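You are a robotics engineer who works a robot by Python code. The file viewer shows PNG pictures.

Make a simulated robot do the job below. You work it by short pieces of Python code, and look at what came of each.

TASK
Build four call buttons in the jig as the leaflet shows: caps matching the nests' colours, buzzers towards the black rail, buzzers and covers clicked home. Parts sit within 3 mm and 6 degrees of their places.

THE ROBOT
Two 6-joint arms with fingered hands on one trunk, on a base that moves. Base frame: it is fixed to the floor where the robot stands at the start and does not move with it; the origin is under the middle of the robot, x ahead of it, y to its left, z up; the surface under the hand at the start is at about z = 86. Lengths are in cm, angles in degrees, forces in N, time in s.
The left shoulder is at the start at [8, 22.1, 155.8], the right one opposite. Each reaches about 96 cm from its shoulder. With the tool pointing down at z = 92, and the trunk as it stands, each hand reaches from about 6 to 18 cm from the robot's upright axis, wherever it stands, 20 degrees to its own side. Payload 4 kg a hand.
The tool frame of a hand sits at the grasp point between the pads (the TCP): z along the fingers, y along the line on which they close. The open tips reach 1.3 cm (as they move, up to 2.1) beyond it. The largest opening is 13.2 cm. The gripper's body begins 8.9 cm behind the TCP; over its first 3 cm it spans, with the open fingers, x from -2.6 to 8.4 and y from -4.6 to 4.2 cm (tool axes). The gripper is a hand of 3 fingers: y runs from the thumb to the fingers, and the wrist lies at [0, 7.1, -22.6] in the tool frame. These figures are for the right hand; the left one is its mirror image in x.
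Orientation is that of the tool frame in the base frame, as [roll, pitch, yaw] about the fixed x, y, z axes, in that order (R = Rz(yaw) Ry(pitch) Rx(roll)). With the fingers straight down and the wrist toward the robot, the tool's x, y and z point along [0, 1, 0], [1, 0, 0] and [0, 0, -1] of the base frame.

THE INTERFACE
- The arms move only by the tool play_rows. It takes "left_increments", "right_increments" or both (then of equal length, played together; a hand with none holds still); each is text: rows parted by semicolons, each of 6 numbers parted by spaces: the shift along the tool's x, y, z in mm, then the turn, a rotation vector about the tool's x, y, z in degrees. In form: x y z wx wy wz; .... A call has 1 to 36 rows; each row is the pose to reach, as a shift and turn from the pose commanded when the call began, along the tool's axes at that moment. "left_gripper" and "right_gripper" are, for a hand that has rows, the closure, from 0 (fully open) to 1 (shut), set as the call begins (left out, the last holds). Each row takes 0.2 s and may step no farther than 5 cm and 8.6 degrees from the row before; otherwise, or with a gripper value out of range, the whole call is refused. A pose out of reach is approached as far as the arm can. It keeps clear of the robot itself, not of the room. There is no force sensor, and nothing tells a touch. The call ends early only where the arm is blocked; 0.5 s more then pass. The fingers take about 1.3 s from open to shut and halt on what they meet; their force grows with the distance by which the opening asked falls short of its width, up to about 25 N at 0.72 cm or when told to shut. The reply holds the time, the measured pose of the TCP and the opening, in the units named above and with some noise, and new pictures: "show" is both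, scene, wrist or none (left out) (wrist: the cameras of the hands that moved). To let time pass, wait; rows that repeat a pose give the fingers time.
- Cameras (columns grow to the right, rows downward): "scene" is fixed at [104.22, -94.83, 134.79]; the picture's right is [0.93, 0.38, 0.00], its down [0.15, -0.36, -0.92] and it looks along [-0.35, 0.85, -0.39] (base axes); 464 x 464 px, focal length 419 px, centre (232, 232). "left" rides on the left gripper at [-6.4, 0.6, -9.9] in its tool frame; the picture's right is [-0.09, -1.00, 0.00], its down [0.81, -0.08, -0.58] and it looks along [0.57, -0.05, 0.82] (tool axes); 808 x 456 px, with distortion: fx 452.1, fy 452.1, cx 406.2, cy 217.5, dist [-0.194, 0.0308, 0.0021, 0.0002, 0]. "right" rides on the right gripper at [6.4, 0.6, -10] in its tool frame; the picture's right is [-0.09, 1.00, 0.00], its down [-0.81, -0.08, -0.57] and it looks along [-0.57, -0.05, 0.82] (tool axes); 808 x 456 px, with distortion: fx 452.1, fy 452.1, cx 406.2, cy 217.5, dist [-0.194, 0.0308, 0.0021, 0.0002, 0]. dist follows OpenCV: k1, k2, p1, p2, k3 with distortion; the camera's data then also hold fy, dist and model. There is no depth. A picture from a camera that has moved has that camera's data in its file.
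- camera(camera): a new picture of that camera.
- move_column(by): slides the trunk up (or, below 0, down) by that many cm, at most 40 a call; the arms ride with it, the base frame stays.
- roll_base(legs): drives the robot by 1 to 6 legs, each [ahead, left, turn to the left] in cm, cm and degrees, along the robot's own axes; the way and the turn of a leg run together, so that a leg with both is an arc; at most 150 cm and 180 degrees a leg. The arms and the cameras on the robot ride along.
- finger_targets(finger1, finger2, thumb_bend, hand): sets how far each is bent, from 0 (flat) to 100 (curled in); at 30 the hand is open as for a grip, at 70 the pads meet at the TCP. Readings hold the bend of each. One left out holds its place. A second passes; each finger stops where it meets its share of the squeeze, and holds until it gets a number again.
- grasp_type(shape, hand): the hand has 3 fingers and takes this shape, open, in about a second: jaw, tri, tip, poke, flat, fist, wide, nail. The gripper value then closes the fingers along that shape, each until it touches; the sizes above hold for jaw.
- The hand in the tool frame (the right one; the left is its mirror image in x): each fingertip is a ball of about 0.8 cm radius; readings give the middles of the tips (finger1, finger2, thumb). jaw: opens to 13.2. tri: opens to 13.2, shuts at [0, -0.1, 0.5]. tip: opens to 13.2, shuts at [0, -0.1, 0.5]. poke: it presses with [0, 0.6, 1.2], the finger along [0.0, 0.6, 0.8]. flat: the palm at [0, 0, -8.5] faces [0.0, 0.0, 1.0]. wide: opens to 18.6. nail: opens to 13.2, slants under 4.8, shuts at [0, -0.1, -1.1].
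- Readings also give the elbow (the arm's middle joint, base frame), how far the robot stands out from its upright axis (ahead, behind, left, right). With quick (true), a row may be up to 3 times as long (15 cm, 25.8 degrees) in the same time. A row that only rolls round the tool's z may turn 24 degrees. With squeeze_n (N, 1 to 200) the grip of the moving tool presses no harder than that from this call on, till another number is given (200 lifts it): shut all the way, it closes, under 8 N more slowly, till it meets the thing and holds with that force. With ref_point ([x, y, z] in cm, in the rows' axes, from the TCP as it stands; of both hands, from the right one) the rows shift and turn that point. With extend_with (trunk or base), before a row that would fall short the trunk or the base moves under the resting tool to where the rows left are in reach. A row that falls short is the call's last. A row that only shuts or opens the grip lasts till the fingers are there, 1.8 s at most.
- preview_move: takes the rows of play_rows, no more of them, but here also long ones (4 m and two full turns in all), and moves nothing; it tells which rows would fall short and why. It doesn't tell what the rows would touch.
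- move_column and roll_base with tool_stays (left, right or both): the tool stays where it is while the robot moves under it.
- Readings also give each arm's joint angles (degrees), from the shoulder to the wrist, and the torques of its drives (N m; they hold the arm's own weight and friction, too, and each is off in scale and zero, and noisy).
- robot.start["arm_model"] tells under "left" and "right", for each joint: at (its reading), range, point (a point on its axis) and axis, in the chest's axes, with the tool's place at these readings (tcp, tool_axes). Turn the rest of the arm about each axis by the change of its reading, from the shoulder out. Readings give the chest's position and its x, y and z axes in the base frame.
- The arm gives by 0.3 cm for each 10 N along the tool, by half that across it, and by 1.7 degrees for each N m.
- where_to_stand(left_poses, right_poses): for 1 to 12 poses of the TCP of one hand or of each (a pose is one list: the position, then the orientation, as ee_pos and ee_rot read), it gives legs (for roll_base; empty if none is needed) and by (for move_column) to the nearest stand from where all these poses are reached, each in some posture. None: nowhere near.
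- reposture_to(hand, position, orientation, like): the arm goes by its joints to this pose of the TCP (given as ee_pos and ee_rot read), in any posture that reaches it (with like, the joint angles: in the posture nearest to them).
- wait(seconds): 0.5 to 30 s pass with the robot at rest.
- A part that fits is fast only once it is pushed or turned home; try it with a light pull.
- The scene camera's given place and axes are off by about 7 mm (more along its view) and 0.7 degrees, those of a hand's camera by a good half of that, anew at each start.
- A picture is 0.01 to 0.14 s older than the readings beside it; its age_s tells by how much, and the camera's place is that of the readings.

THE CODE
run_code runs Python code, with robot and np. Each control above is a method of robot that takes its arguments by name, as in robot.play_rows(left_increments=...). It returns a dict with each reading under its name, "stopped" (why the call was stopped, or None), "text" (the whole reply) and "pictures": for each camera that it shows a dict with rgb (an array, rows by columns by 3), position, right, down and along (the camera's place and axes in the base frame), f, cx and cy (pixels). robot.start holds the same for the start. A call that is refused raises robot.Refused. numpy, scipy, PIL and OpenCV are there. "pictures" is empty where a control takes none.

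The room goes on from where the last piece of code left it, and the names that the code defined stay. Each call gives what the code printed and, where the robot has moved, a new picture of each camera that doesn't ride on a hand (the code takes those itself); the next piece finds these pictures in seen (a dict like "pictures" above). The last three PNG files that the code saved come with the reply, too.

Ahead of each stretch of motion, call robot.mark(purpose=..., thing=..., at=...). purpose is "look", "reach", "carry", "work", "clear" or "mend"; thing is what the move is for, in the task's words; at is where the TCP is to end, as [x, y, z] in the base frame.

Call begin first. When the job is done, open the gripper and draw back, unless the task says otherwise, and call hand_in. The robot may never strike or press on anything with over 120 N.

Request:
begin()

```text
The code runs in /workdir/runs/start0.
time_s: 0.0
left_ee_pos: [58.42, 9.23, 94.31]
left_ee_rot: [-179.9, -0.1, 90.0]
left_width: 13.2
left_shape: jaw
left_bend: [30.0, 30.0, 30.0]
left_fingertips: [[-1.12, 7.39, 0.56], [1.23, 7.39, 0.49], [0.0, -7.52, 0.34]]
left_joint angles: [-12.7, 38.1, 0.0, 38.4, 9.0, -115.5, 13.7]
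left_joint torques: [1.91, 20.0, 1.23, 5.71, 0.24, -0.48, 0.0]
left_elbow: [33.47, 16.18, 129.12]
right_ee_pos: [60.1, -22.22, 94.32]
right_ee_rot: [-179.9, 0.0, 90.0]
right_width: 13.18
right_shape: jaw
right_bend: [30.0, 30.0, 30.0]
right_fingertips: [[1.17, 7.41, 0.46], [-1.19, 7.36, 0.54], [-0.01, -7.53, 0.39]]
right_joint angles: [0.0, 38.8, 0.0, 37.3, 0.0, -115.9, 0.0]
right_joint torques: [1.02, 25.76, -0.19, 4.13, -0.14, -0.21, -0.15]
right_elbow: [34.52, -21.91, 129.06]
trunk travel left (down, up): [-81.1, 2.9]
robot x, y, heading: [-0.32, -0.1, -0.1]
stands out: [72.6, 29.0, 30.6, 29.3]
chest position: [0.58, 0.01, 155.94]
chest axes: [[1.0, 0.0, -0.0035], [0.0, 1.0, 0.0004], [0.0035, -0.0004, 1.0]]
at 0 s; pictures: scene
```

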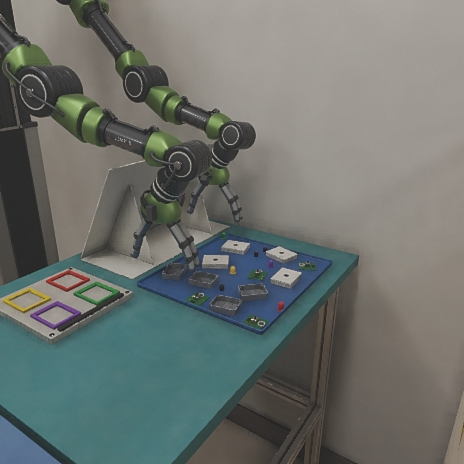

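```python
from PIL import Image
import cv2, json
def save(p,name,s=1):
    im=Image.fromarray(np.asarray(p['rgb']).astype(np.uint8))
    if s!=1: im=im.resize((int(im.width*s),int(im.height*s)),Image.LANCZOS)
    im.save(name)
print(robot.start.keys())
print(robot.start['arm_model'])
P={}
for c in ['scene','left','right']:
    r=robot.camera(camera=c)
    p=r['pictures'][c]; P[c]=p
    print({k:v for k,v in p.items() if k!='rgb'})
    save(p,c+'.png',3 if c=='scene' else 2)
print(r['text'])
```

```text
dict_keys(['stopped', 'text', 'time_s', 'left_ee_pos', 'left_ee_rot', 'left_width', 'left_shape', 'left_bend', 'left_fingertips', 'left_joint angles', 'left_joint torques', 'left_elbow', 'right_ee_pos', 'right_ee_rot', 'right_width', 'right_shape', 'right_bend', 'right_fingertips', 'right_joint angles', 'right_joint torques', 'right_elbow', 'trunk travel left (down, up)', 'robot x, y, heading', 'stands out', 'chest position', 'chest axes', 'pictures', 'arm_model'])
{'left': {'at': [-12.68, 38.14, 0.0, 38.43, 8.96, -115.47, 13.67], 'range': [[-107.0, 107.0], [-66.0, 124.0], [0.0, 0.0], [2.0, 147.0], [-164.0, 164.0], [-115.0, 115.0], [-172.0, 172.0]], 'point': [[7.41, 22.14, 10.39], [7.45, 22.14, 0.03], [14.26, 20.61, -8.79], [33.05, 16.39, -27.02], [42.6, 14.25, -33.22], [64.69, 9.28, -38.54], [60.22, 9.28, -43.93]], 'axis': [[-0.0035, 0.0004, 1.0], [-0.2195, -0.9756, -0.0004], [0.0, 0.0, 0.0], [-0.2195, -0.9756, -0.0004], [-0.9498, 0.2136, 0.2288], [-0.1821, -0.9716, 0.1512], [0.6383, 0.0002, 0.7698]], 'slides': [False, False, False, False, False, False, False], 'tcp': [57.75, 9.27, -61.15], 'tool_axes': [[0.0001, 1.0, -0.0003], [1.0, -0.0001, 0.0058], [0.0058, -0.0003, -1.0]]}, 'right': {'at': [0.0, 38.77, 0.0, 37.29, 0.0, -115.93, 0.0], 'range': [[-107.0, 107.0], [-66.0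, 124.0], [0.0, 0.0], [2.0, 147.0], [-164.0, 164.0], [-115.0, 115.0], [-172.0, 172.0]], 'point': [[7.41, -22.02, 10.41], [7.45, -22.03, 0.05], [14.52, -22.03, -8.7], [33.98, -22.04, -26.72], [43.71, -22.04, -33.0], [66.31, -22.04, -38.52], [61.84, -22.04, -43.91]], 'axis': [[0.0035, -0.0004, -1.0], [0.0, -1.0, 0.0004], [0.0, 0.0, 0.0], [0.0, -1.0, 0.0004], [0.9714, -0.0001, -0.2375], [0.0, -1.0, 0.0004], [-0.6383, -0.0003, -0.7698]], 'slides': [False, False, False, False, False, False, False], 'tcp': [59.37, -22.05, -61.13], 'tool_axes': [[0.0001, 1.0, -0.0004], [1.0, -0.0001, 0.0058], [0.0058, -0.0004, -1.0]]}}
{'position': array([104.22, -94.83, 134.79]), 'right': array([0.9251, 0.3797, 0.    ]), 'down': array([ 0.1463, -0.3564, -0.9228]), 'along': array([-0.3504,  0.8537, -0.3853]), 'f': 418.8, 'cx': 232.0, 'cy': 232.0, 'age_s': 0.028}
{'position': array([ 59.06,   2.81, 104.28]), 'right': array([-9.957e-01, -9.270e-02,  9.000e-04]), 'down': array([-0.0752,  0.8142,  0.5757]), 'along': array([-0.0541,  0.5732, -0.8177]), 'f': 452.1, 'cx': 406.2, 'cy': 217.5, 'fy': 452.1, 'dist': array([-0.194 ,  0.0308,  0.0021,  0.0002,  0.    ]), 'model': 'radial', 'age_s': 0.044}
{'position': array([ 60.66, -15.76, 104.07]), 'right': array([ 0.9958, -0.0921, -0.0017]), 'down': array([-0.0744, -0.8149,  0.5748]), 'along': array([-0.0543, -0.5722, -0.8183]), 'f': 452.1, 'cx': 406.2, 'cy': 217.5, 'fy': 452.1, 'dist': array([-0.194 ,  0.0308,  0.0021,  0.0002,  0.    ]), 'model': 'radial', 'age_s': 0.028}
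taken
at 0 s; pictures: scene.png, left.png, right.png
```

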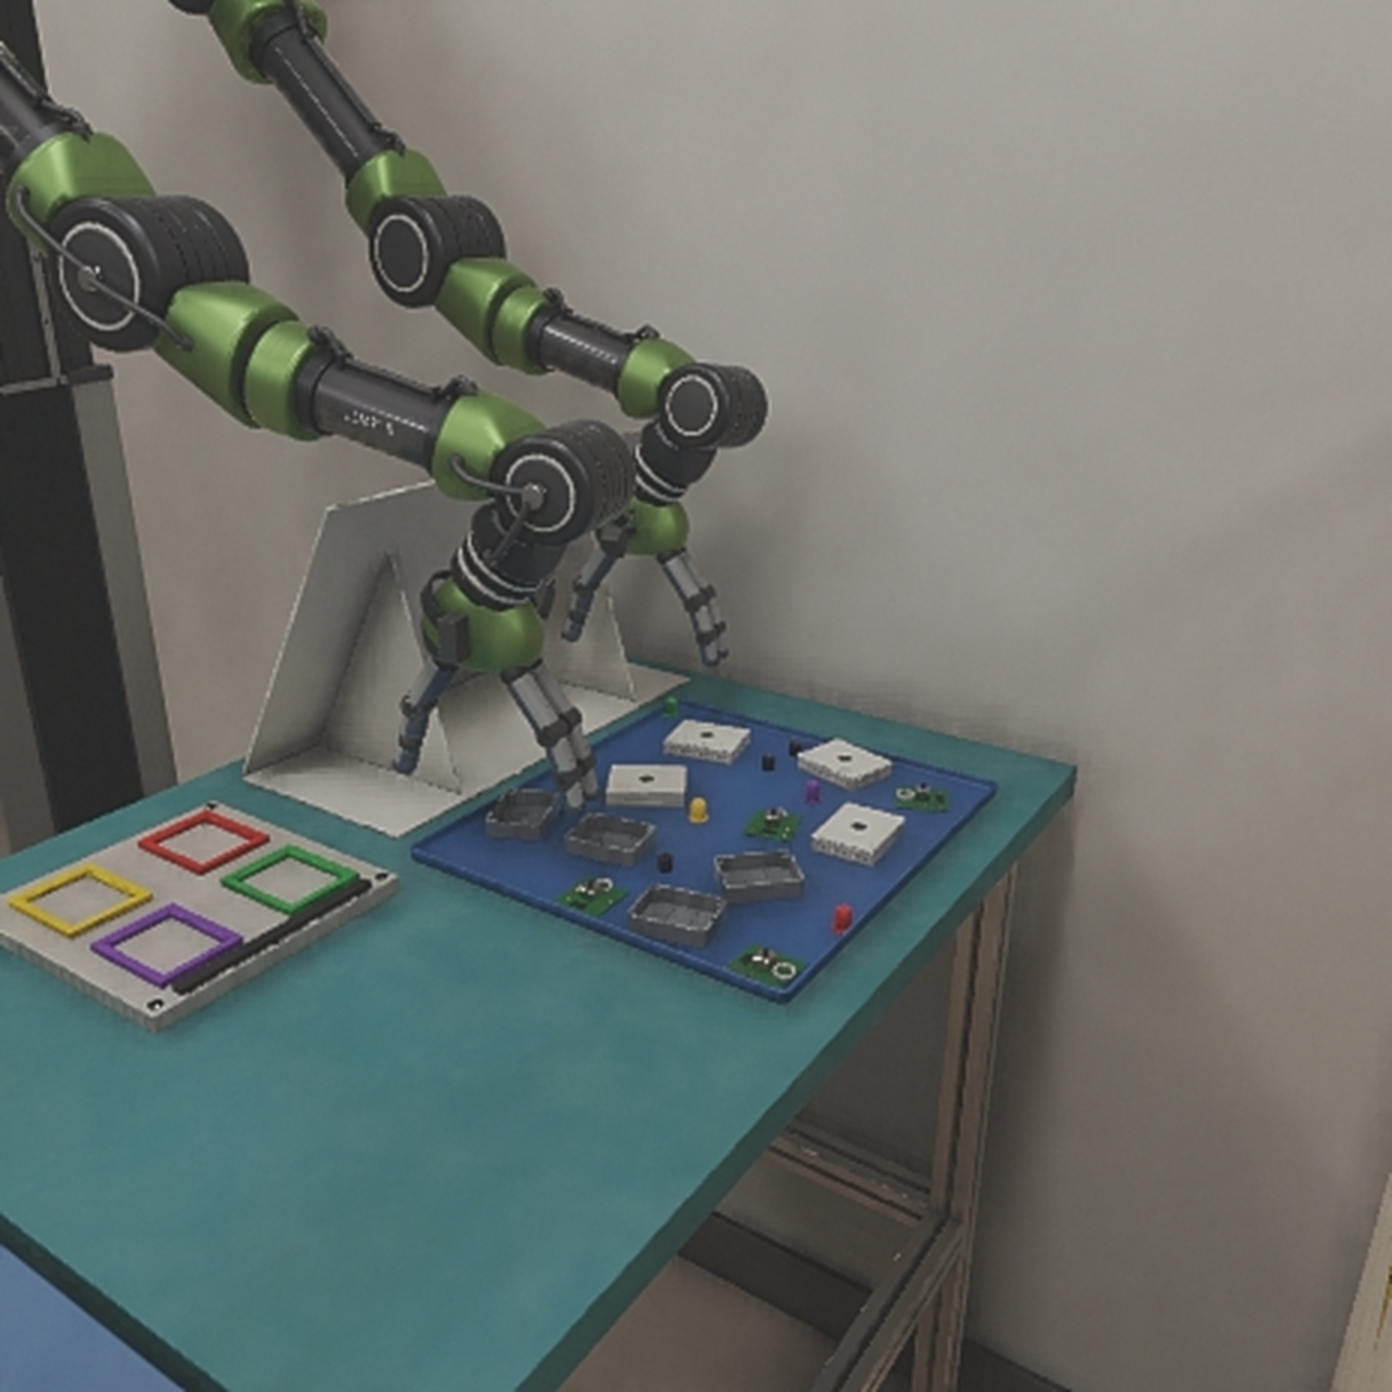

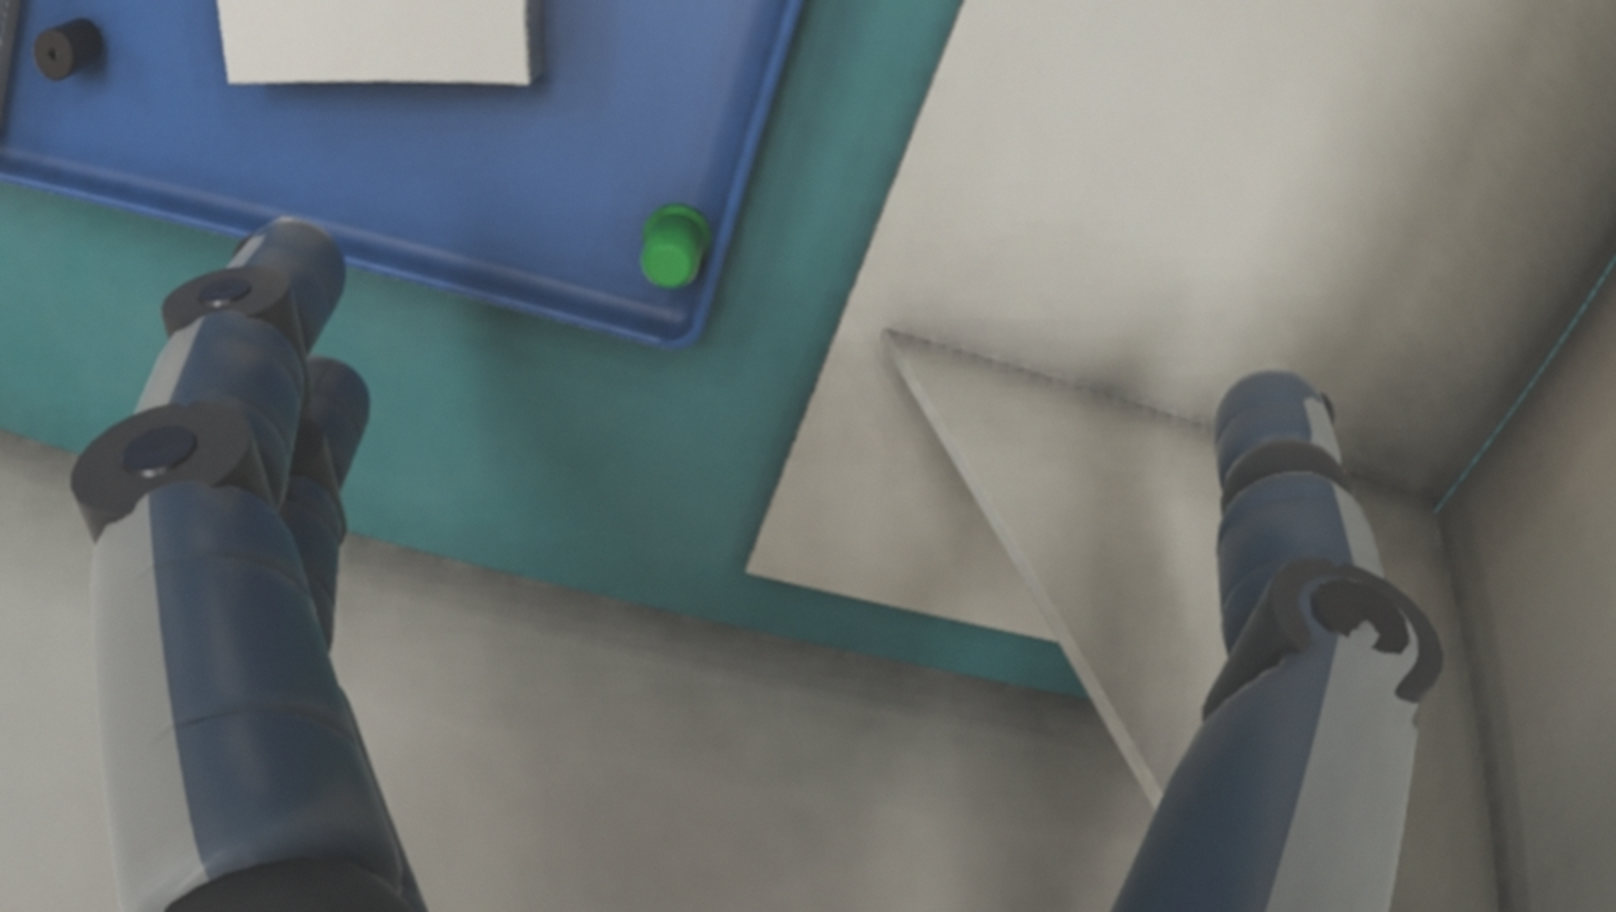

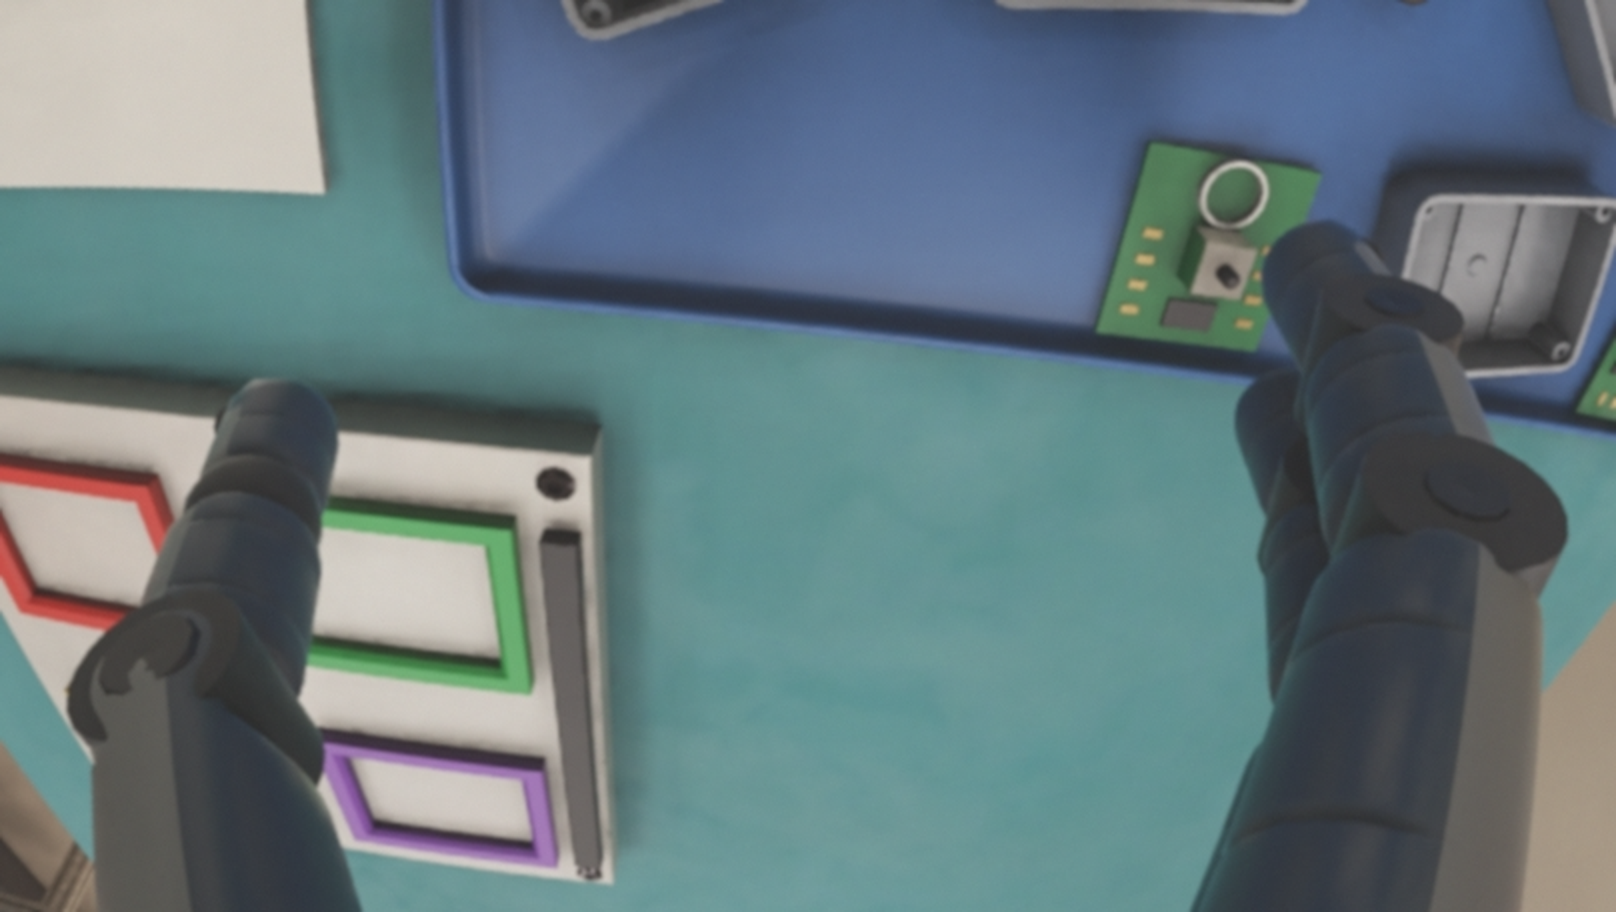

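```python
from scipy.spatial.transform import Rotation as Rot
np.set_printoptions(precision=2,suppress=True,linewidth=150)
def camK(p):
    return np.array([[p['f'],0,p['cx']],[0,p.get('fy',p['f']),p['cy']],[0,0,1.]]), np.array(p.get('dist',np.zeros(5)),float)
def camR(p): return np.array([p['right'],p['down'],p['along']],float).T
def ray(p,uv):
    K,d=camK(p)
    uv=np.array(uv,float).reshape(-1,1,2)
    n=cv2.undistortPointsIter(uv,K,d,None,None,(cv2.TERM_CRITERIA_COUNT|cv2.TERM_CRITERIA_EPS,100,1e-9)).reshape(-1,2)
    v=np.c_[n,np.ones(len(n))]@camR(p).T
    return v
def onz(p,uv,z):
    v=ray(p,uv); o=np.array(p['position'],float)
    t=(z-o[2])/v[:,2]
    r=o+v*t[:,None]
    return r[0] if len(r)==1 else r
def proj(p,X):
    K,d=camK(p); X=np.array(X,float).reshape(-1,3)
    c=(X-np.array(p['position']))@camR(p)
    x=c[:,0]/c[:,2]; y=c[:,1]/c[:,2]; r2=x*x+y*y
    k=1+d[0]*r2+d[1]*r2*r2+d[4]*r2**3
    xd=x*k+2*d[2]*x*y+d[3]*(r2+2*x*x); yd=y*k+d[2]*(r2+2*y*y)+2*d[3]*x*y
    return np.c_[K[0,0]*xd+K[0,2],K[1,1]*yd+K[1,2]]
def tri(obs):
    A=np.zeros((3,3));b=np.zeros(3)
    for p,uv in obs:
        v=ray(p,uv)[0]; v/=np.linalg.norm(v); M=np.eye(3)-np.outer(v,v); A+=M; b+=M@np.array(p['position'])
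    X=np.linalg.solve(A,b)
    return X,[np.round(proj(p,X)[0]-np.array(uv),1) for p,uv in obs]
S=P['scene'];L=P['left'];Rr=P['right']
s3=lambda u,v:((u+.5)/3-.5,(v+.5)/3-.5)
h2=lambda u,v:((u+.5)/2-.5,(v+.5)/2-.5)
print('stand base corner',tri([(S,s3(400,836)),(Rr,h2(326,193))]))
print('stand base corner2',tri([(S,s3(690,679)),(L,h2(746,572))]))
print('green cap',tri([(S,s3(671,701)),(L,h2(669,262))]))
print('jig corner',tri([(S,s3(399,877)),(Rr,h2(596,456))]))
print('jig corner',tri([(S,s3(157,1018)),(Rr,h2(612,882))]))
print('green nest corner',tri([(S,s3(357,871)),(Rr,h2(517,530))]))
for n,uv,z in [('stand bl',(245,776),86),('stand',(400,836),86),('stand',(690,679),86),('table corner',(1076,768),86),('tray',(413,851),87),('tray',(785,996),87),('tray',(997,785),87),('tray',(680,703),87),
 ('red nest',(204,840),87.5),('yellow',(81,898),87.5),('green',(290,879),87.5),('purple',(168,943),87.5),
 ('base',(522,805),88),('base',(611,830),88),('base',(678,906),88),('base',(759,866),88),('cover',(708,735),88),('cover',(647,778),88),('cover',(845,758),88),('cover',(859,826),88),
 ('pcb',(592,897),86.5),('pcb',(768,965),86.5),('pcb',(773,826),86.5),('pcb',(923,798),86.5),('red',(843,918),87),('yel',(698,810),87),('pur',(812,792),87),('grn',(671,706),87),('buz',(665,862),87),('buz',(768,762),87),('buz',(795,748),87),('table edge',(0,858),86),('table edge',(520,1390),86),('table edge',(0,1213),86)]:
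    print(n,onz(S,s3(*uv),z))
for z in [100,104,106,108]: print(z,onz(S,s3(328,510),z))
def crop(p,box,s,name):
    im=Image.fromarray(np.asarray(p['rgb']).astype(np.uint8)).crop(box); im=im.resize((im.width*s,im.height*s),Image.BICUBIC); im.save(name)
crop(S,(130,220,340,340),7,'a.png')
```

```text
stand base corner (array([ 48.45, -21.28,  85.16]), [array([1.3, 0.8]), array([-6.7,  4.2])])
stand base corner2 (array([58.26, 18.38, 86.64]), [array([ 3.8, -2.4]), array([ 20.7, -18.3])])
green cap (array([60.04,  9.58, 87.6 ]), [array([ 4.5, -1.8]), array([ 30.6, -19.4])])
jig corner (array([ 53.65, -28.5 ,  86.47]), [array([2., 1.]), array([-8.3,  5.8])])
jig corner (array([ 49.53, -48.6 ,  86.81]), [array([0.6, 0.5]), array([-1.3,  1.2])])
green nest corner (array([ 51.24, -30.14,  87.24]), [array([2.2, 1.4]), array([-9. ,  6.5])])
stand bl [ 30.04 -18.38  86.  ]
stand [ 48.87 -22.3   86.  ]
stand [57.32 17.51 86.  ]
table corner [97.19 10.91 86.  ]
tray [ 52.29 -25.39  87.  ]
tray [ 84.41 -31.98  87.  ]
tray [91.55  2.82 87.  ]
tray [59.8   9.02 87.  ]
red nest [ 37.02 -30.78  87.5 ]
yellow [ 34.96 -40.66  87.5 ]
green [ 46.91 -32.95  87.5 ]
purple [ 44.79 -42.69  87.5 ]
base [ 57.22 -17.27  88.  ]
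base [ 65.64 -18.3   88.  ]
base [ 74.69 -26.34  88.  ]
base [ 78.04 -19.1   88.  ]
cover [65.96  0.99 88.  ]
cover [64.48 -9.03 88.  ]
cover [78.73  1.03 88.  ]
cover [ 83.16 -10.42  88.  ]
pcb [ 67.52 -25.39  86.5 ]
pcb [ 82.08 -28.54  86.5 ]
pcb [ 76.11 -10.32  86.5 ]
pcb [86.12 -0.94 86.5 ]
red [ 85.27 -21.95  87.  ]
yel [ 69.88 -10.95  87.  ]
pur [77.48 -4.36 87.  ]
grn [59.29  8.   87.  ]
buz [ 70.75 -19.61  87.  ]
buz [72.15 -0.28 87.  ]
buz [73.44  3.39 87.  ]
table edge [ 22.36 -36.95  86.  ]
table edge [ 82.4 -61.9  86. ]
table edge [ 52.93 -63.12  86.  ]
100 [ 13.88  16.75 100.  ]
104 [ 24.27   3.92 104.  ]
106 [ 29.46  -2.5  106.  ]
108 [ 34.65  -8.91 108.  ]
at 0 s; pictures: a.png
```

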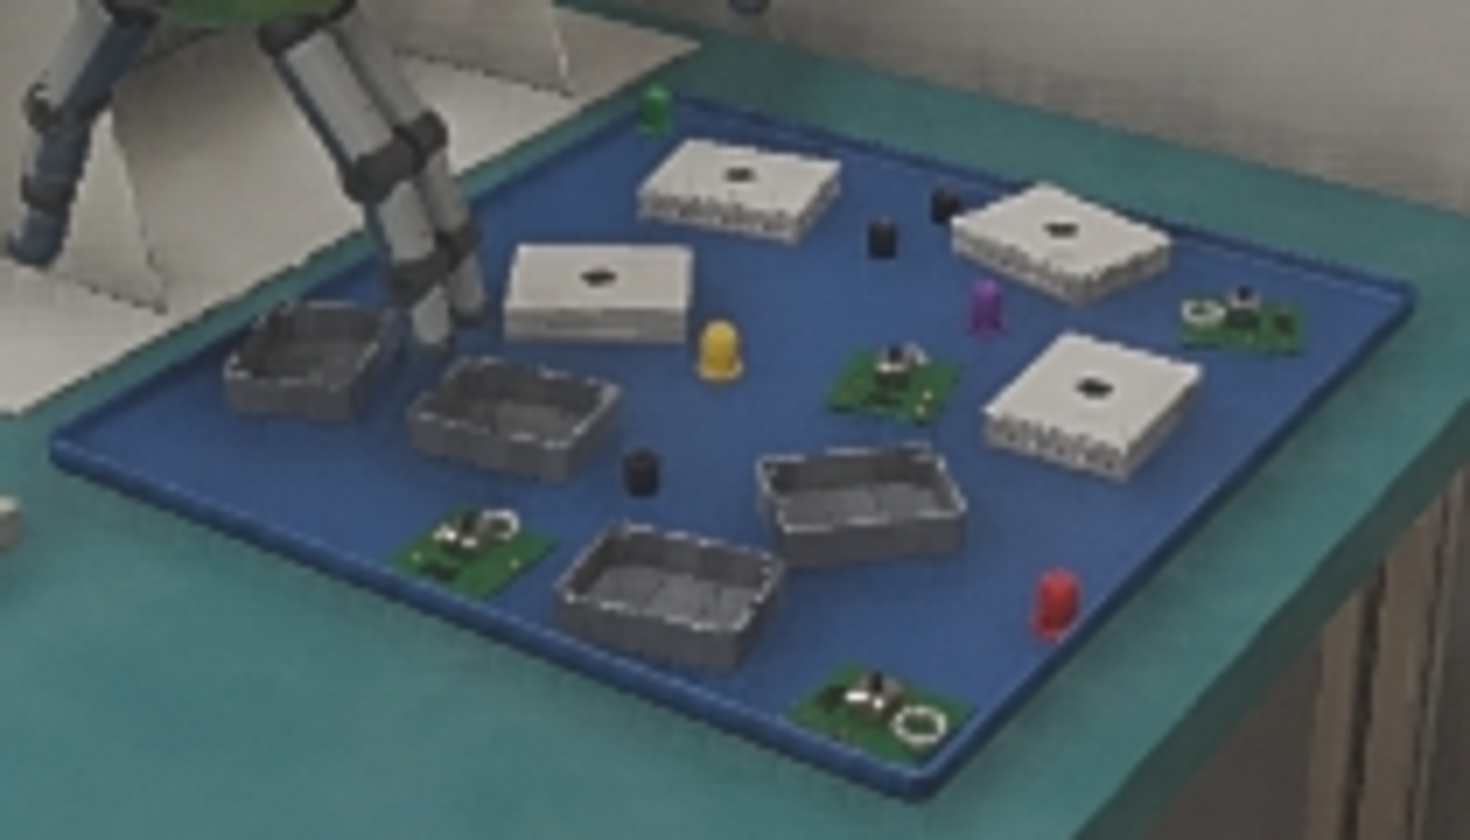

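```python
from scipy.optimize import least_squares
AM=robot.start['arm_model']
def T_(R,p):
    T=np.eye(4);T[:3,:3]=R;T[:3,3]=p;return T
def ortho(R):
    u,s,v=np.linalg.svd(R);return u@v
def rodr(a,th):
    x,y,z=a;c=np.cos(th);s=np.sin(th);C=1-c
    return np.array([[c+x*x*C,x*y*C-z*s,x*z*C+y*s],[y*x*C+z*s,c+y*y*C,y*z*C-x*s],[z*x*C-y*s,z*y*C+x*s,c+z*z*C]])
MD={}
for h in AM:
    m=AM[h];ax=np.array(m['axis'],float)
    for i in range(7):
        if i!=2: ax[i]/=np.linalg.norm(ax[i])
    MD[h]=dict(at=np.array(m['at']),rng=np.array(m['range']),pt=np.array(m['point']),ax=ax,T=T_(ortho(np.array(m['tool_axes']).T),m['tcp']))
JI=[0,1,3,4,5,6]
def chestT(r): return T_(ortho(np.array(r['chest axes']).T),r['chest position'])
def fk(h,q,C,full=False):
    m=MD[h];T=C.copy();pts=[];axs=[];Ts=[]
    for i in range(7):
        pts.append(T[:3,:3]@m['pt'][i]+T[:3,3]);axs.append(T[:3,:3]@m['ax'][i])
        if i!=2:
            R=rodr(m['ax'][i],np.radians(q[i]-m['at'][i]));T=T@T_(R,m['pt'][i]-R@m['pt'][i])
        Ts.append(T)
    T=T@m['T']
    return (T,np.array(pts),np.array(axs),Ts) if full else T
def ik(h,Tt,C,q0,it=60,lim=True):
    q=np.array(q0,float).copy();m=MD[h]
    for k in range(it):
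        T,pts,axs,_=fk(h,q,C,True)
        e=np.r_[Tt[:3,3]-T[:3,3],20*Rot.from_matrix(Tt[:3,:3]@T[:3,:3].T).as_rotvec()]
        if np.linalg.norm(e)<0.01:break
        J=np.r_[np.cross(axs[JI],T[:3,3]-pts[JI]).T,20*axs[JI].T]
        dq=np.degrees(np.linalg.solve(J.T@J+0.3*np.eye(6),J.T@e))
        mx=np.abs(dq).max()
        if mx>20:dq*=20/mx
        q[JI]+=dq
        if lim:q=np.clip(q,m['rng'][:,0],m['rng'][:,1])
    return q,np.linalg.norm(e)
def poseT(r,h): return T_(Rot.from_euler('xyz',r[h+'_ee_rot'],degrees=True).as_matrix(),r[h+'_ee_pos'])
st=robot.start;C0=chestT(st)
for h in ['left','right']:
    print(fk(h,st[h+'_joint angles'],C0)); print(poseT(st,h))
def Rdown(yaw): return Rot.from_euler('xyz',[180,0,yaw],degrees=True).as_matrix()
# stand geometry
A0=np.array([30.04,-18.38,86]);A1=np.array([48.87,-22.3,86]);A2=np.array([57.32,17.51,86])
eu=(A1-A0)/np.linalg.norm(A1-A0);ev=np.array([-eu[1],eu[0],0])
v=ray(S,s3(328,510))[0];o=S['position'];t=((A0-o)@ev)/(v@ev);print('top corner',o+t*v,eu,ev)
v=ray(S,s3(434,482))[0];print(onz(S,s3(434,482),(o+t*ray(S,s3(328,510))[0])[2]))
for h,xyz in [('right',(41,-37,89)),('right',(60,8,88)),('right',(85,-22,88)),('right',(86,-1,88)),('left',(60,8,88)),('left',(86,-1,88))]:
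    for yaw in [0,90,180,-90]:
        print(h,xyz,yaw,robot.where_to_stand(**{h+'_poses':[[*xyz,180,0,yaw]]})['text'][:200])
```

```text
[[-0.    1.    0.   58.04]
 [ 1.    0.    0.    9.29]
 [ 0.    0.   -1.   94.55]
 [ 0.    0.    0.    1.  ]]
[[ 0.    1.   -0.   58.42]
 [ 1.    0.    0.    9.23]
 [ 0.   -0.   -1.   94.31]
 [ 0.    0.    0.    1.  ]]
[[  0.     1.     0.    59.79]
 [  1.    -0.    -0.   -22.02]
 [  0.     0.    -1.    94.62]
 [  0.     0.     0.     1.  ]]
[[  0.     1.    -0.    60.1 ]
 [  1.    -0.     0.   -22.22]
 [  0.    -0.    -1.    94.32]
 [  0.     0.     0.     1.  ]]
top corner [ 44.81 -21.45 111.91] [ 0.98 -0.2   0.  ] [0.2  0.98 0.  ]
[ 46.96 -10.8  111.91]
right (41, -37, 89) 0 legs: [[0.0, -7.5, 0.0]]
by: 0.0
right (41, -37, 89) 90 legs: [[15.0, 0.0, 0.0], [0.0, 0.0, 15.0]]
by: 0.0
right (41, -37, 89) 180 legs: []
by: 0.0
right (41, -37, 89) -90 legs: []
by: 0.0
right (60, 8, 88) 0 legs: [[15.0, 0.0, 0.0]]
by: -10.0
right (60, 8, 88) 90 legs: [[15.0, 0.0, 0.0], [0.0, 0.0, 30.0]]
by: 0.0
right (60, 8, 88) 180 legs: [[0.0, 0.0, 60.0]]
by: -10.0
right (60, 8, 88) -90 legs: []
by: -40.0
right (85, -22, 88) 0 legs: [[22.5, -7.5, 0.0]]
by: -30.0
right (85, -22, 88) 90 legs: None
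by: None
right (85, -22, 88) 180 legs: [[22.5, -7.5, 0.0], [0.0, 0.0, 15.0]]
by: -20.0
right (85, -22, 88) -90 legs: [[15.0, -7.5, 0.0]]
by: -30.0
right (86, -1, 88) 0 legs: [[22.5, -7.5, 0.0], [0.0, 0.0, 15.0]]
by: -30.0
right (86, -1, 88) 90 legs: None
by: None
right (86, -1, 88) 180 legs: [[15.0, 0.0, 0.0], [0.0, 0.0, 60.0]]
by: -20.0
right (86, -1, 88) -90 legs: [[15.0, 0.0, 0.0], [0.0, 0.0, 15.0]]
by: -30.0
left (60, 8, 88) 0 legs: [[7.5, -7.5, 0.0]]
by: -10.0
left (60, 8, 88) 90 legs: None
by: None
left (60, 8, 88) 180 legs: [[7.5, 0.0, 0.0]]
by: -10.0
left (60, 8, 88) -90 legs: []
by: -20.0
left (86, -1, 88) 0 legs: [[22.5, -15.0, 0.0], [0.0, 0.0, -15.0]]
by: -20.0
left (86, -1, 88) 90 legs: None
by: None
left (86, -1, 88) 180 legs: [[22.5, -15.0, 0.0]]
by: -30.0
left (86, -1, 88) -90 legs: [[22.5, -7.5, 0.0]]
by: -20.0
at 0 s; pictures: scene
```

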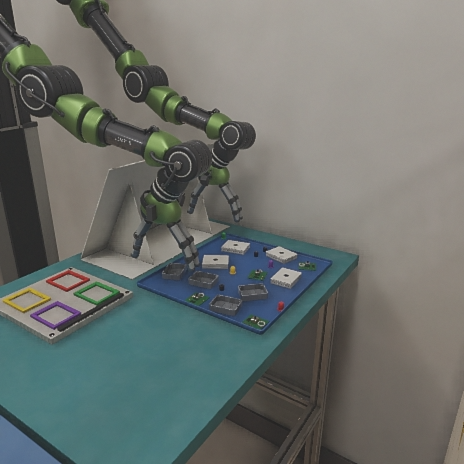

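```python
import time
print('stand from hand cams',onz(L,h2(746,572),86.2),onz(L,h2(962,0),86.2),onz(L,h2(1436,512),86.2),onz(L,h2(888,332),86.2),onz(Rr,h2(326,193),86.2),onz(Rr,h2(0,186),86.2))
print('tray',onz(L,h2(700,345),87),onz(Rr,h2(455,295),87),'green',onz(L,h2(669,262),88))
TOP=111.9
U0=A0@eu;U1=A1@eu;UT=np.array([44.81,-21.45,0])@eu;V0=A0@ev;V1=A2@ev
print(U0,UT,U1,V0,V1)
def segd(P2,a,b):
    a=np.array(a);b=np.array(b);t=np.clip(((P2-a)@(b-a))/((b-a)@(b-a)),0,1);return np.linalg.norm(P2-a-t[:,None]*(b-a),axis=1)
def dstand(X):
    X=np.atleast_2d(X);u=X@eu;v=X@ev;z=X[:,2];P2=np.c_[u,z]
    a,b,c=(U0,86),(UT,TOP),(U1-2,86)
    d=np.minimum(segd(P2,a,b),segd(P2,b,c))
    ins=(z<86+(u-U0)*(TOP-86)/(UT-U0))&(z<86+(U1-2-u)*(TOP-86)/(U1-2-UT))
    d=np.where(ins,0,d)
    dv=np.maximum(0,np.maximum(V0-v,v-V1))
    return np.hypot(d,dv)
def spheres(h,q,C,op=7.5):
    T,pts,axs,Ts=fk(h,q,C,True);sx=1 if h=='right' else -1
    out=[]
    sh,el,fa,wr=pts[1],pts[3],pts[4],pts[5]
    for t in np.linspace(0.2,0.85,5): out.append([*(sh+t*(el-sh)),5])
    for s in(-3,0,3): out.append([*(el+s*axs[3]),6])
    out.append([*((el+fa)/2),5.2])
    for t,r in zip(np.linspace(0,0.85,7),[4.7,4.3,3.4,3.2,3.2,3.8,3.8]): out.append([*(fa+t*(wr-fa)),r])
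    for s in(-3,0,3): out.append([*(wr+s*axs[5]),4.6])
    for p in [(0,4,-18.8,4.2),(0,1.5,-15.5,4.2),(0,0,-12,4.6),(sx*6,0.6,-11,3),(0,-4,-7,1.6),(0,-op*.8,-3.5,1.5),(0,-op,0.4,1),(0,4,-7,2.8),(0,op*.8,-3.5,2.6),(1.2,op,0.4,1),(-1.2,op,0.4,1)]:
        out.append([*(T[:3,:3]@np.array(p[:3])+T[:3,3]),p[3]])
    return np.array(out)
def clear(h,q,C,op=7.5):
    s=spheres(h,q,C,op);return (dstand(s[:,:3])-s[:,3]).min()
for h in ['left','right']: print(h,clear(h,st[h+'_joint angles'],C0))
CAM={'left':T_(ortho(np.array([[-0.09,-1,0],[0.81,-0.08,-0.58],[0.57,-0.05,0.82]]).T),[-6.4,0.6,-9.9]),'right':T_(ortho(np.array([[-0.09,1,0],[-0.81,-0.08,-0.57],[-0.57,-0.05,0.82]]).T),[6.4,0.6,-10])}
for h in CAM:
    Tc=np.linalg.inv(poseT(st,h))@T_(camR(P[h]),P[h]['position']);print(Tc,CAM[h])
ctr=eu*(U0+UT)/2+ev*(V0+V1)/2+np.array([0,0,99.]);nrm=-eu*0.866+np.array([0,0,.5])
res=[]
rng=np.random.default_rng(0)
for h in ['left','right']:
  q0=np.array(st[h+'_joint angles']);res=[]
  for k in range(2500):
    d=rng.uniform(28,42);el=np.radians(rng.uniform(30,70));az=np.radians(rng.uniform(-35,35));roll=rng.uniform(-180,180)
    dr=-(eu*np.cos(az)+ev*np.sin(az))*np.cos(el)+np.array([0,0,np.sin(el)])
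    c=ctr+d*dr;z=-dr;x=np.cross(z,[0,0,1]);x/=np.linalg.norm(x);y=np.cross(z,x)
    Tc=T_(np.c_[x,y,z]@rodr([0,0,1],np.radians(roll)),c)@T_(rodr([1,0,0],np.radians(-5)),[0,0,0])
    Tt=Tc@np.linalg.inv(CAM[h])
    q,e=ik(h,Tt,C0,q0,it=25)
    if e<0.05:
        s=spheres(h,q,C0)
        if clear(h,q,C0)>3 : res.append((np.abs(q-q0).sum(),d,np.degrees(el),np.degrees(az),roll,dr@nrm,q,Tt,s[10:,0].min()))
  res.sort(key=lambda a:a[0]);print(h,len(res))
  for a in res[:14]: print(np.array(a[:6]),a[6],a[7][:3,3],round(a[8],1))
  globals()['res_'+h]=res
```

```text
stand from hand cams [59.27 20.22 86.2 ] [55.98  5.1  86.2 ] [39.46 16.49 86.2 ] [56.43 12.46 86.2 ] [ 49.51 -20.85  86.2 ] [ 40.12 -18.82  86.2 ]
tray [60.61 12.73 87.  ] [ 52.19 -23.3   87.  ] green [61.18 10.33 88.  ]
33.155488924765265 48.241170147635664 52.38919111649112 -11.87179658517479 28.824804214682118
left -1.5
right 4.9464868806278846
[[-0.09  0.82  0.57 -6.4 ]
 [-1.   -0.08 -0.05  0.62]
 [ 0.   -0.57  0.82 -9.98]
 [ 0.    0.    0.    1.  ]] [[-0.09  0.81  0.57 -6.4 ]
 [-1.   -0.08 -0.05  0.6 ]
 [ 0.   -0.58  0.82 -9.9 ]
 [ 0.    0.    0.    1.  ]]
[[-0.09 -0.81 -0.57  6.46]
 [ 1.   -0.08 -0.05  0.54]
 [-0.   -0.57  0.82 -9.75]
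 [ 0.    0.    0.    1.  ]] [[ -0.09  -0.82  -0.57   6.4 ]
 [  1.    -0.08  -0.05   0.6 ]
 [ -0.    -0.57   0.82 -10.  ]
 [  0.     0.     0.     1.  ]]
left 524
[206.98  28.83  44.73  12.95 110.83   0.95] [ -44.53  -23.56    0.    141.08    4.35 -114.64    8.4 ] [ 29.58   0.31 111.12] 10.1
[208.16  30.51  49.01   5.78  97.14   0.94] [ -31.91  -26.42    0.    144.81   16.01 -114.19    3.99] [ 29.45   1.86 113.16] 8.9
[221.02  31.73  52.    -6.9   72.82   0.92] [  -9.72  -29.87    0.    144.61   33.7  -114.51   -4.47] [ 29.96   4.5  114.59] 7.2
[222.42  30.    58.16   8.28  74.1    0.88] [ -25.44  -25.42    0.    143.57   31.13 -108.16   25.21] [ 31.85   1.14 114.37] 9.6
[223.69  29.38  64.06  -4.89  48.67   0.83] [ -12.15  -24.8     0.    140.4    45.35 -107.81   27.89] [ 33.97   2.71 114.64] 10.2
[229.23  28.65  47.94 -10.63  77.88   0.94] [  -7.39  -28.54    0.    138.41   29.49 -111.66  -19.24] [ 31.24   4.86 111.41] 8.1
[231.11  29.82  63.93 -14.95  36.42   0.82] [  -4.44  -25.04    0.    139.04   51.93 -110.43   24.76] [ 34.25   4.04 114.98] 10.1
[231.57  31.6   58.07   0.87  60.04   0.88] [ -17.94  -30.77    0.    145.87   38.18 -103.73   22.75] [ 31.11   2.51 115.65] 6.7
[238.73  30.2   59.14   3.6   59.31   0.87] [ -20.75  -29.93    0.    143.83   37.08 -100.     27.34] [ 32.02   1.86 114.63] 7.2
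[242.91  31.23  45.22   4.    81.34   0.96] [-30.34 -38.75   0.   145.54  21.49 -92.33   8.09] [ 28.     2.43 112.72] 3.0
[242.94  31.93  41.54   9.65  96.69   0.97] [-48.48 -36.     0.   146.38   7.37 -96.77  18.4 ] [ 26.55   1.14 112.38] 5.2
[246.18  29.15  62.04 -29.23  13.58   0.8 ] [   5.37  -26.4     0.    134.06   61.56 -109.34   22.94] [ 35.12   5.75 114.07] 9.5
[246.43  29.54  55.    -6.02  41.11   0.9 ] [ -9.85 -38.13   0.   140.15  47.01 -89.15  14.95] [ 31.63   3.57 113.28] 2.7
[248.81  28.52  38.18   0.88  93.02   0.99] [-29.62 -38.57   0.   140.46  13.87 -88.56  -7.67] [ 28.76   3.05 109.34] 3.1
right 606
[ 226.85   28.67   45.03   22.25 -102.26    0.92] [ -29.34  -27.77    0.    141.84   10.95 -110.47  -10.02] [ 30.07  -2.71 110.95] 8.4
[238.13  31.12  45.12  30.88 -92.38   0.88] [ -15.16  -31.28    0.    144.63   19.16 -112.02  -22.51] [ 28.92  -4.99 112.63] 6.4
[239.53  30.01  52.51  22.86 -75.72   0.88] [ -19.3   -30.03    0.    143.29   29.75 -106.94    6.7 ] [ 30.71  -2.69 113.28] 7.2
[ 240.5    28.9    39.51   27.41 -116.35    0.91] [ -32.63  -29.65    0.    142.38   -0.67 -108.46  -26.22] [ 29.2   -4.01 110.01] 7.5
[244.35  31.56  48.05  24.55 -77.28   0.9 ] [ -18.72  -36.      0.    145.71   27.76 -101.87   -0.63] [ 28.75  -3.48 113.54] 4.0
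[245.53  29.79  45.65  29.82 -76.37   0.88] [ -10.32  -35.1     0.    141.22   29.48 -102.47  -14.47] [ 29.72  -4.44 111.7 ] 4.4
[246.59  31.65  53.04  19.29 -81.12   0.89] [ -25.06  -28.82    0.    146.52   26.68 -110.42   12.54] [ 29.76  -2.13 114.73] 7.7
[247.53  28.16  45.48  27.99 -73.84   0.89] [-12.48 -35.2    0.   138.52  30.4  -97.02 -10.56] [ 30.63  -3.75 110.48] 4.3
[247.77  29.17  43.68  30.98 -79.94   0.88] [  -9.76  -34.84    0.    139.94   27.26 -101.73  -20.3 ] [ 29.86  -4.67 110.85] 4.5
[250.14  31.17  48.38  32.23 -55.21   0.86] [ -1.34 -39.4    0.   141.18  42.79 -99.52  -7.55] [ 29.48  -5.   113.18] 1.9
[ 250.31   29.73   39.14   10.72 -111.26    0.98] [ -53.07  -29.04    0.    141.82   -1.41 -106.47   14.05] [ 27.83  -0.3  110.41] 7.9
[253.24  29.03  49.01  33.43 -44.19   0.85] [ -0.71 -39.41   0.   136.21  48.7  -92.88  -3.69] [ 30.95  -4.62 111.66] 1.7
[255.52  30.35  39.43  25.16 -98.17   0.92] [-27.83 -37.58   0.   144.04  11.81 -97.1  -13.96] [ 27.85  -3.86 110.77] 3.5
[255.64  30.53  53.77  10.94 -87.52   0.91] [ -33.93  -25.06    0.    144.6    21.88 -110.46   23.23] [ 30.49  -0.41 114.01] 9.5
at 0 s; pictures: none, as the robot has not moved
```

```python
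for uv in [(975,1335),(1120,1390),(1330,1385)]:
    X=onz(S,s3(*uv),0);X2=onz(S,s3(*uv),8);print(X,X@eu,X@ev,X2@ev)
for uv in [(350,535),(1085,697),(0,430)]:
    X=onz(L,h2(*uv),86);print('left edge',X,X@ev)
v=ray(S,s3(176,790))[0];o=S['position']
for y in(0,8,12):print('column',o+v*(y-o[1])/v[1])
mask=np.zeros((456,808),np.uint8)
cv2.fillPoly(mask,[np.array([(140,105),(175,125),(186,200),(175,280),(216,456),(55,456),(35,240),(80,145)]),np.array([(608,200),(640,183),(668,200),(722,320),(700,456),(555,456),(604,340)])],1)
aa,bb=np.meshgrid(np.linspace(0.03,0.97,14),np.linspace(0.03,0.97,10))
LP=np.array([eu*(U0+b*(UT-U0))+ev*(V0+a*(V1-V0)+1)+np.array([0,0,86+b*(TOP-86)]) for a,b in zip(aa.ravel(),bb.ravel())])
def vcam(h,Tt):
    Tc=Tt@CAM[h];p=dict(P[h]);p.update(position=Tc[:3,3],right=Tc[:3,0],down=Tc[:3,1],along=Tc[:3,2]);return p
def visf(p):
    uv=proj(p,LP);c=(LP-p['position'])@camR(p)
    ok=(uv[:,0]>2)&(uv[:,0]<805)&(uv[:,1]>2)&(uv[:,1]<453)&(c[:,2]>3)&(np.hypot(c[:,0],c[:,1])/c[:,2]<1.5)
    ii=np.clip(uv.astype(int),0,[807,455]);ok&=mask[ii[:,1],ii[:,0]]==0
    return ok.mean()
res=[];h='left';q0=np.array(st['left_joint angles'])
for k in range(14000):
    d=rng.uniform(28,46);el=np.radians(rng.uniform(25,70));az=np.radians(rng.uniform(-35,35));roll=rng.uniform(-180,180)
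    dr=-(eu*np.cos(az)+ev*np.sin(az))*np.cos(el)+np.array([0,0,np.sin(el)])
    c=ctr+d*dr;z=-dr;x=np.cross(z,[0,0,1]);x/=np.linalg.norm(x);y=np.cross(z,x)
    Tc=T_(np.c_[x,y,z]@rodr([0,0,1],np.radians(roll)),c)@T_(rodr([1,0,0],np.radians(rng.uniform(-8,3))),[0,0,0])
    Tt=Tc@np.linalg.inv(CAM[h]);vf=visf(vcam(h,Tt))
    if vf<0.9:continue
    q,e=ik(h,Tt,C0,q0,it=25)
    if e<0.05 and clear(h,q,C0)>3 :
        s=spheres(h,q,C0)
        res.append((np.abs(q-q0).sum(),d,np.degrees(el),np.degrees(az),roll,dr@nrm,vf,q,Tt,(s[:,:3]@ev+s[:,3]).max()))
res.sort(key=lambda a:a[0]);print(len(res))
for a in res[:25]: print(np.array(a[:7]),a[7].round(),a[8][:3,3].round(),round(a[9],1))
```

```text
[92.95 24.62  0.  ] 85.9778109774297 43.04923084769429 36.244699410157224
[110.51  23.48   0.  ] 103.40832358055968 45.51081809853788 38.560187558643456
[133.85  33.79   0.  ] 124.15706229657809 60.35871624381157 52.52683943073524
left edge [70.68 20.27 86.  ] 34.25370901755939
left edge [48.11 25.12 86.  ] 34.39942828676759
left edge [82.51 17.61 86.  ] 34.056929042154806
column [ 1.84  0.   70.57]
column [-6.8   8.   65.16]
column [-11.11  12.    62.45]
442
[243.8   34.11  52.78  24.02  94.62   0.88   0.91] [ -48.  -22.    0.  147.   19. -109.   38.] [ 28.  -4. 117.] 37.9
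[279.71  33.11  47.52  26.88  87.88   0.89   0.9 ] [-60. -28.   0. 144.   8. -91.  49.] [ 28.  -5. 115.] 41.9
[282.74  34.46  35.3   19.59 108.95   0.95   0.92] [ -73.  -30.    0.  143.   -4. -102.   36.] [ 23.  -3. 112.] 44.3
[284.27  34.2   43.73  24.6   94.77   0.91   0.91] [-66. -28.   0. 145.   3. -98.  49.] [ 26.  -4. 114.] 42.5
[286.39  33.65  36.37  21.84 104.8    0.94   0.91] [-72. -30.   0. 142.  -3. -98.  40.] [ 24.  -4. 112.] 44.0
[291.37  35.7   32.98   9.96 109.12   0.99   0.91] [-71. -40.   0. 147.  -4. -95.  26.] [ 21.  -0. 112.] 49.1
[294.27  35.75  33.98  10.54 104.94   0.99   0.92] [-70. -41.   0. 147.  -2. -91.  27.] [ 22.  -0. 112.] 49.3
[299.45  36.9   41.36  29.65  98.45   0.9    0.95] [ -78.  -22.    0.  144.   -4. -104.   59.] [ 24.  -6. 116.] 40.2
[301.3   35.23  32.75  27.47 108.5    0.92   0.9 ] [ -84.  -23.    0.  137.  -12. -107.   55.] [ 23.  -6. 112.] 40.7
[304.22  36.25  47.29  31.27  87.69   0.87   0.92] [-71. -23.   0. 146.   0. -98.  65.] [ 26.  -6. 117.] 40.3
[304.38  36.39  55.38 -34.41 -13.42   0.82   0.92] [  28.  -39.    0.  140.   79. -110.   22.] [ 32.  10. 120.] 37.4
[306.32  35.21  57.34 -33.82 -14.74   0.81   0.9 ] [  21.  -40.    0.  140.   78. -100.   23.] [ 33.   9. 119.] 35.9
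[306.45  38.24  27.55  22.77 117.4    0.94   0.96] [ -95.  -23.    0.  137.  -15. -113.   52.] [ 19.  -5. 111.] 41.0
[306.7   32.87  56.57 -29.38 -13.54   0.83   0.9 ] [ 13. -43.   0. 138.  75. -90.  22.] [ 33.   8. 117.] 33.7
[306.89  35.58  36.64  -6.09  78.85   0.99   0.91] [ -1. -52.   0. 146.  32. -90. -36.] [ 23.   6. 113.] 31.8
[307.23  36.08  27.32  16.22 118.67   0.97   0.9 ] [ -90.  -31.    0.  140.  -15. -108.   42.] [ 20.  -2. 110.] 45.4
[307.37  36.18  60.3  -20.26   1.72   0.84   0.91] [  5. -44.   0. 147.  68. -87.  25.] [ 32.   6. 121.] 32.3
[308.42  34.87  62.6  -18.17   1.2    0.82   0.91] [ -5. -43.   0. 147.  62. -79.  35.] [ 33.   5. 120.] 30.8
[308.48  38.14  52.37 -29.7  -10.8    0.86   0.93] [  38.  -45.    0.  141.   80. -115.   13.] [ 30.  10. 120.] 36.5
[311.37  34.64  52.5  -23.64  -3.01   0.88   0.9 ] [ 22. -47.   0. 138.  76. -97.   7.] [ 31.   8. 118.] 33.7
[312.49  35.29  28.54  13.98 111.68   0.98   0.9 ] [-83. -37.   0. 142. -11. -95.  37.] [ 21.  -2. 110.] 48.6
[315.76  34.95  56.41 -15.08   1.76   0.88   0.9 ] [ -5. -51.   0. 145.  66. -70.  23.] [ 30.   6. 118.] 30.1
[316.33  36.36  31.91  32.01 103.48   0.89   0.95] [ -89.  -20.    0.  134.  -14. -103.   64.] [ 22.  -8. 112.] 39.1
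[317.48  38.52  44.01  30.02  90.36   0.89   0.98] [-79. -23.   0. 146.  -4. -98.  65.] [ 24.  -7. 118.] 41.0
[318.24  33.81  59.38 -27.4  -15.25   0.82   0.92] [  6. -45.   0. 142.  72. -80.  29.] [ 33.   7. 118.] 32.2
at 0 s; pictures: none, as the robot has not moved
```

```python
for i in range(4):
    r=robot.camera(camera='right');p=r['pictures']['right'];print(p['position'],np.round(p['along']*100,2),list(r.keys()) if i==0 else '',r.get('time_s'))
from scipy.interpolate import CubicSpline
def rows_from(Tc,Ts):
    out=[];Ti=np.linalg.inv(Tc)
    for T in Ts:
        D=Ti@T;out.append(' '.join('%.2f'%x for x in np.r_[D[:3,3]*10,np.degrees(Rot.from_matrix(D[:3,:3]).as_rotvec())]))
    return '; '.join(out)
def resample(Td,vs=4.0,vr=7.5,ramp=2,endslow=None):
    # Td: dense poses -> rows with an eased speed profile
    Pp=np.array([T[:3,3] for T in Td]);Rs=Rot.from_matrix(np.array([T[:3,:3] for T in Td]))
    ds=np.linalg.norm(np.diff(Pp,axis=0),axis=1);da=np.degrees((Rs[:-1].inv()*Rs[1:]).magnitude())
    vsa=np.broadcast_to(vs,len(Td))[1:]
    c=np.r_[0,np.cumsum(np.maximum(np.maximum(ds/vsa,da/vr),1e-9))];Ltot=c[-1]
    n=1
    while True:
        w=np.minimum(1,np.minimum(np.arange(1,n+1),np.arange(n,0,-1))/(ramp+1.0)) if n>1 else np.array([0.5])
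        if w.sum()>=Ltot:break
        n+=1
    s=np.cumsum(w)/w.sum()*Ltot
    from scipy.spatial.transform import Slerp
    sl=Slerp(c,Rs);s=np.clip(s,0,c[-1])
    return [T_(sl(x).as_matrix(),[np.interp(x,c,Pp[:,k]) for k in range(3)]) for x in s]
def jpath(h,qs,C,n=120):
    qs=np.array(qs,float);d=np.r_[0,np.cumsum(np.linalg.norm(np.diff(qs,axis=0),axis=1))]
    cs=CubicSpline(d,qs,bc_type='natural') if len(qs)>2 else (lambda t:np.array([np.interp(t,d,qs[:,k]) for k in range(7)]).T)
    Q=cs(np.linspace(0,d[-1],n));return Q,[fk(h,q,C) for q in Q]
qg=np.array([2,-45,0,143,66,-80,28.]);Tg=fk('left',qg,C0);print(Tg,visf(vcam('left',Tg)),clear('left',qg,C0))
qa=np.array([-12.7,38.1,0,38.4,9,-114.5,13.7])
for vias in ([[-13,36,0,50,14,-88,14],[-12,5,0,110,38,-72,20]],[[-13,38,0,50,14,-92,14],[-12,10,0,108,38,-80,20]]):
    Q,Td=jpath('left',[qa]+vias+[qg],C0)
    for i in range(0,120,8):
        s=spheres('left',Q[i],C0);print(Q[i].round(),Td[i][:3,3].round(1),round(clear('left',Q[i],C0),1),(s[:,:3]@ev+s[:,3]).max().round(1),(s[:,2]-s[:,3]).min().round(1))
    print(len(resample(Td)))
```

```text
[ 60.66 -15.76 104.07] [ -5.43 -57.22 -81.83] ['stopped', 'text', 'taken', 'pictures'] None
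[ 60.66 -15.76 104.07] [ -5.43 -57.22 -81.83]  None
[ 60.66 -15.76 104.07] [ -5.43 -57.22 -81.83]  None
[ 60.66 -15.76 104.07] [ -5.43 -57.22 -81.83]  None
[[ -0.35   0.52   0.78  32.43]
 [  0.27   0.85  -0.45   6.36]
 [ -0.9    0.05  -0.44 117.43]
 [  0.     0.     0.     1.  ]] 0.8785714285714286 14.650824553056665
[ -13.   38.    0.   38.    9. -114.   14.] [58.4  9.2 94.4] -1.5 31.9 92.9
[ -13.   38.    0.   42.   11. -103.   14.] [64.5  7.1 95.3] 4.0 31.9 92.0
[-13.  37.   0.  47.  13. -93.  14.] [70.1  5.1 97.7] 7.1 31.8 92.9
[-13.  35.   0.  53.  15. -85.  14.] [ 74.4   3.3 101.5] 7.9 31.7 95.6
[-13.  32.   0.  61.  18. -79.  15.] [ 76.9   1.8 106. ] 8.7 31.7 99.4
[-14.  28.   0.  71.  22. -75.  16.] [ 77.4   0.6 110.6] 9.5 31.6 103.7
[-14.  24.   0.  81.  25. -72.  17.] [ 76.1   0.  114.8] 10.6 31.7 107.9
[-13.  18.   0.  91.  29. -71.  18.] [ 73.3  -0.1 118.2] 10.3 31.9 111.5
[-13.  12.   0. 101.  34. -71.  19.] [ 69.3   0.3 120.5] 8.9 32.1 114.0
[-12.   5.   0. 111.  38. -72.  20.] [ 64.6   1.2 121.6] 7.5 32.3 112.9
[-10.  -3.   0. 118.  43. -73.  21.] [ 59.5   2.5 121.4] 6.5 32.4 112.3
[ -8. -11.   0. 125.  48. -74.  23.] [ 54.2   3.8 120.4] 4.1 32.1 112.4
[ -6. -20.   0. 130.  52. -76.  24.] [ 48.6   5.  119. ] 4.4 32.3 113.4
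[ -3. -28.   0. 135.  57. -77.  25.] [ 42.9   5.9 117.9] 7.5 32.5 114.5
[ -1. -37.   0. 139.  62. -79.  27.] [ 37.2   6.4 117.3] 10.8 32.3 114.8
24
[ -13.   38.    0.   38.    9. -114.   14.] [58.4  9.2 94.4] -1.5 31.9 92.9
[ -13.   38.    0.   43.   11. -104.   14.] [65.4  6.7 96.5] 5.1 31.8 93.1
[-13.  38.   0.  48.  13. -94.  14.] [ 71.6   4.4 100.3] 8.8 31.8 95.3
[-13.  37.   0.  55.  16. -87.  14.] [ 75.9   2.4 105. ] 9.7 31.7 99.0
[-13.  34.   0.  64.  19. -83.  15.] [ 77.9   0.8 109.9] 10.5 31.6 103.4
[-13.  30.   0.  74.  23. -80.  16.] [ 77.8  -0.3 114.5] 11.3 31.6 107.7
[-13.  26.   0.  84.  27. -79.  17.] [ 75.8  -1.  118.2] 12.6 31.7 111.5
[-13.  20.   0.  94.  32. -79.  18.] [ 72.5  -1.1 120.9] 12.4 31.9 114.3
[-12.  13.   0. 104.  36. -80.  19.] [ 68.1  -0.6 122.3] 10.5 32.2 114.3
[-11.   6.   0. 112.  40. -80.  21.] [ 63.3   0.3 122.5] 8.9 32.4 113.1
[-10.  -2.   0. 120.  45. -81.  22.] [ 58.2   1.6 121.7] 6.3 32.4 112.4
[ -8. -10.   0. 126.  49. -81.  23.] [ 53.    3.  120.4] 3.8 32.1 112.4
[ -5. -19.   0. 131.  54. -81.  24.] [ 47.6   4.3 119. ] 5.4 32.5 113.2
[ -3. -28.   0. 135.  58. -80.  26.] [ 42.2   5.3 117.9] 7.6 32.6 114.6
[ -0. -37.   0. 140.  62. -80.  27.] [ 36.9   6.1 117.3] 10.9 32.3 114.9
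23
at 0 s; pictures: none, as the robot has not moved
```

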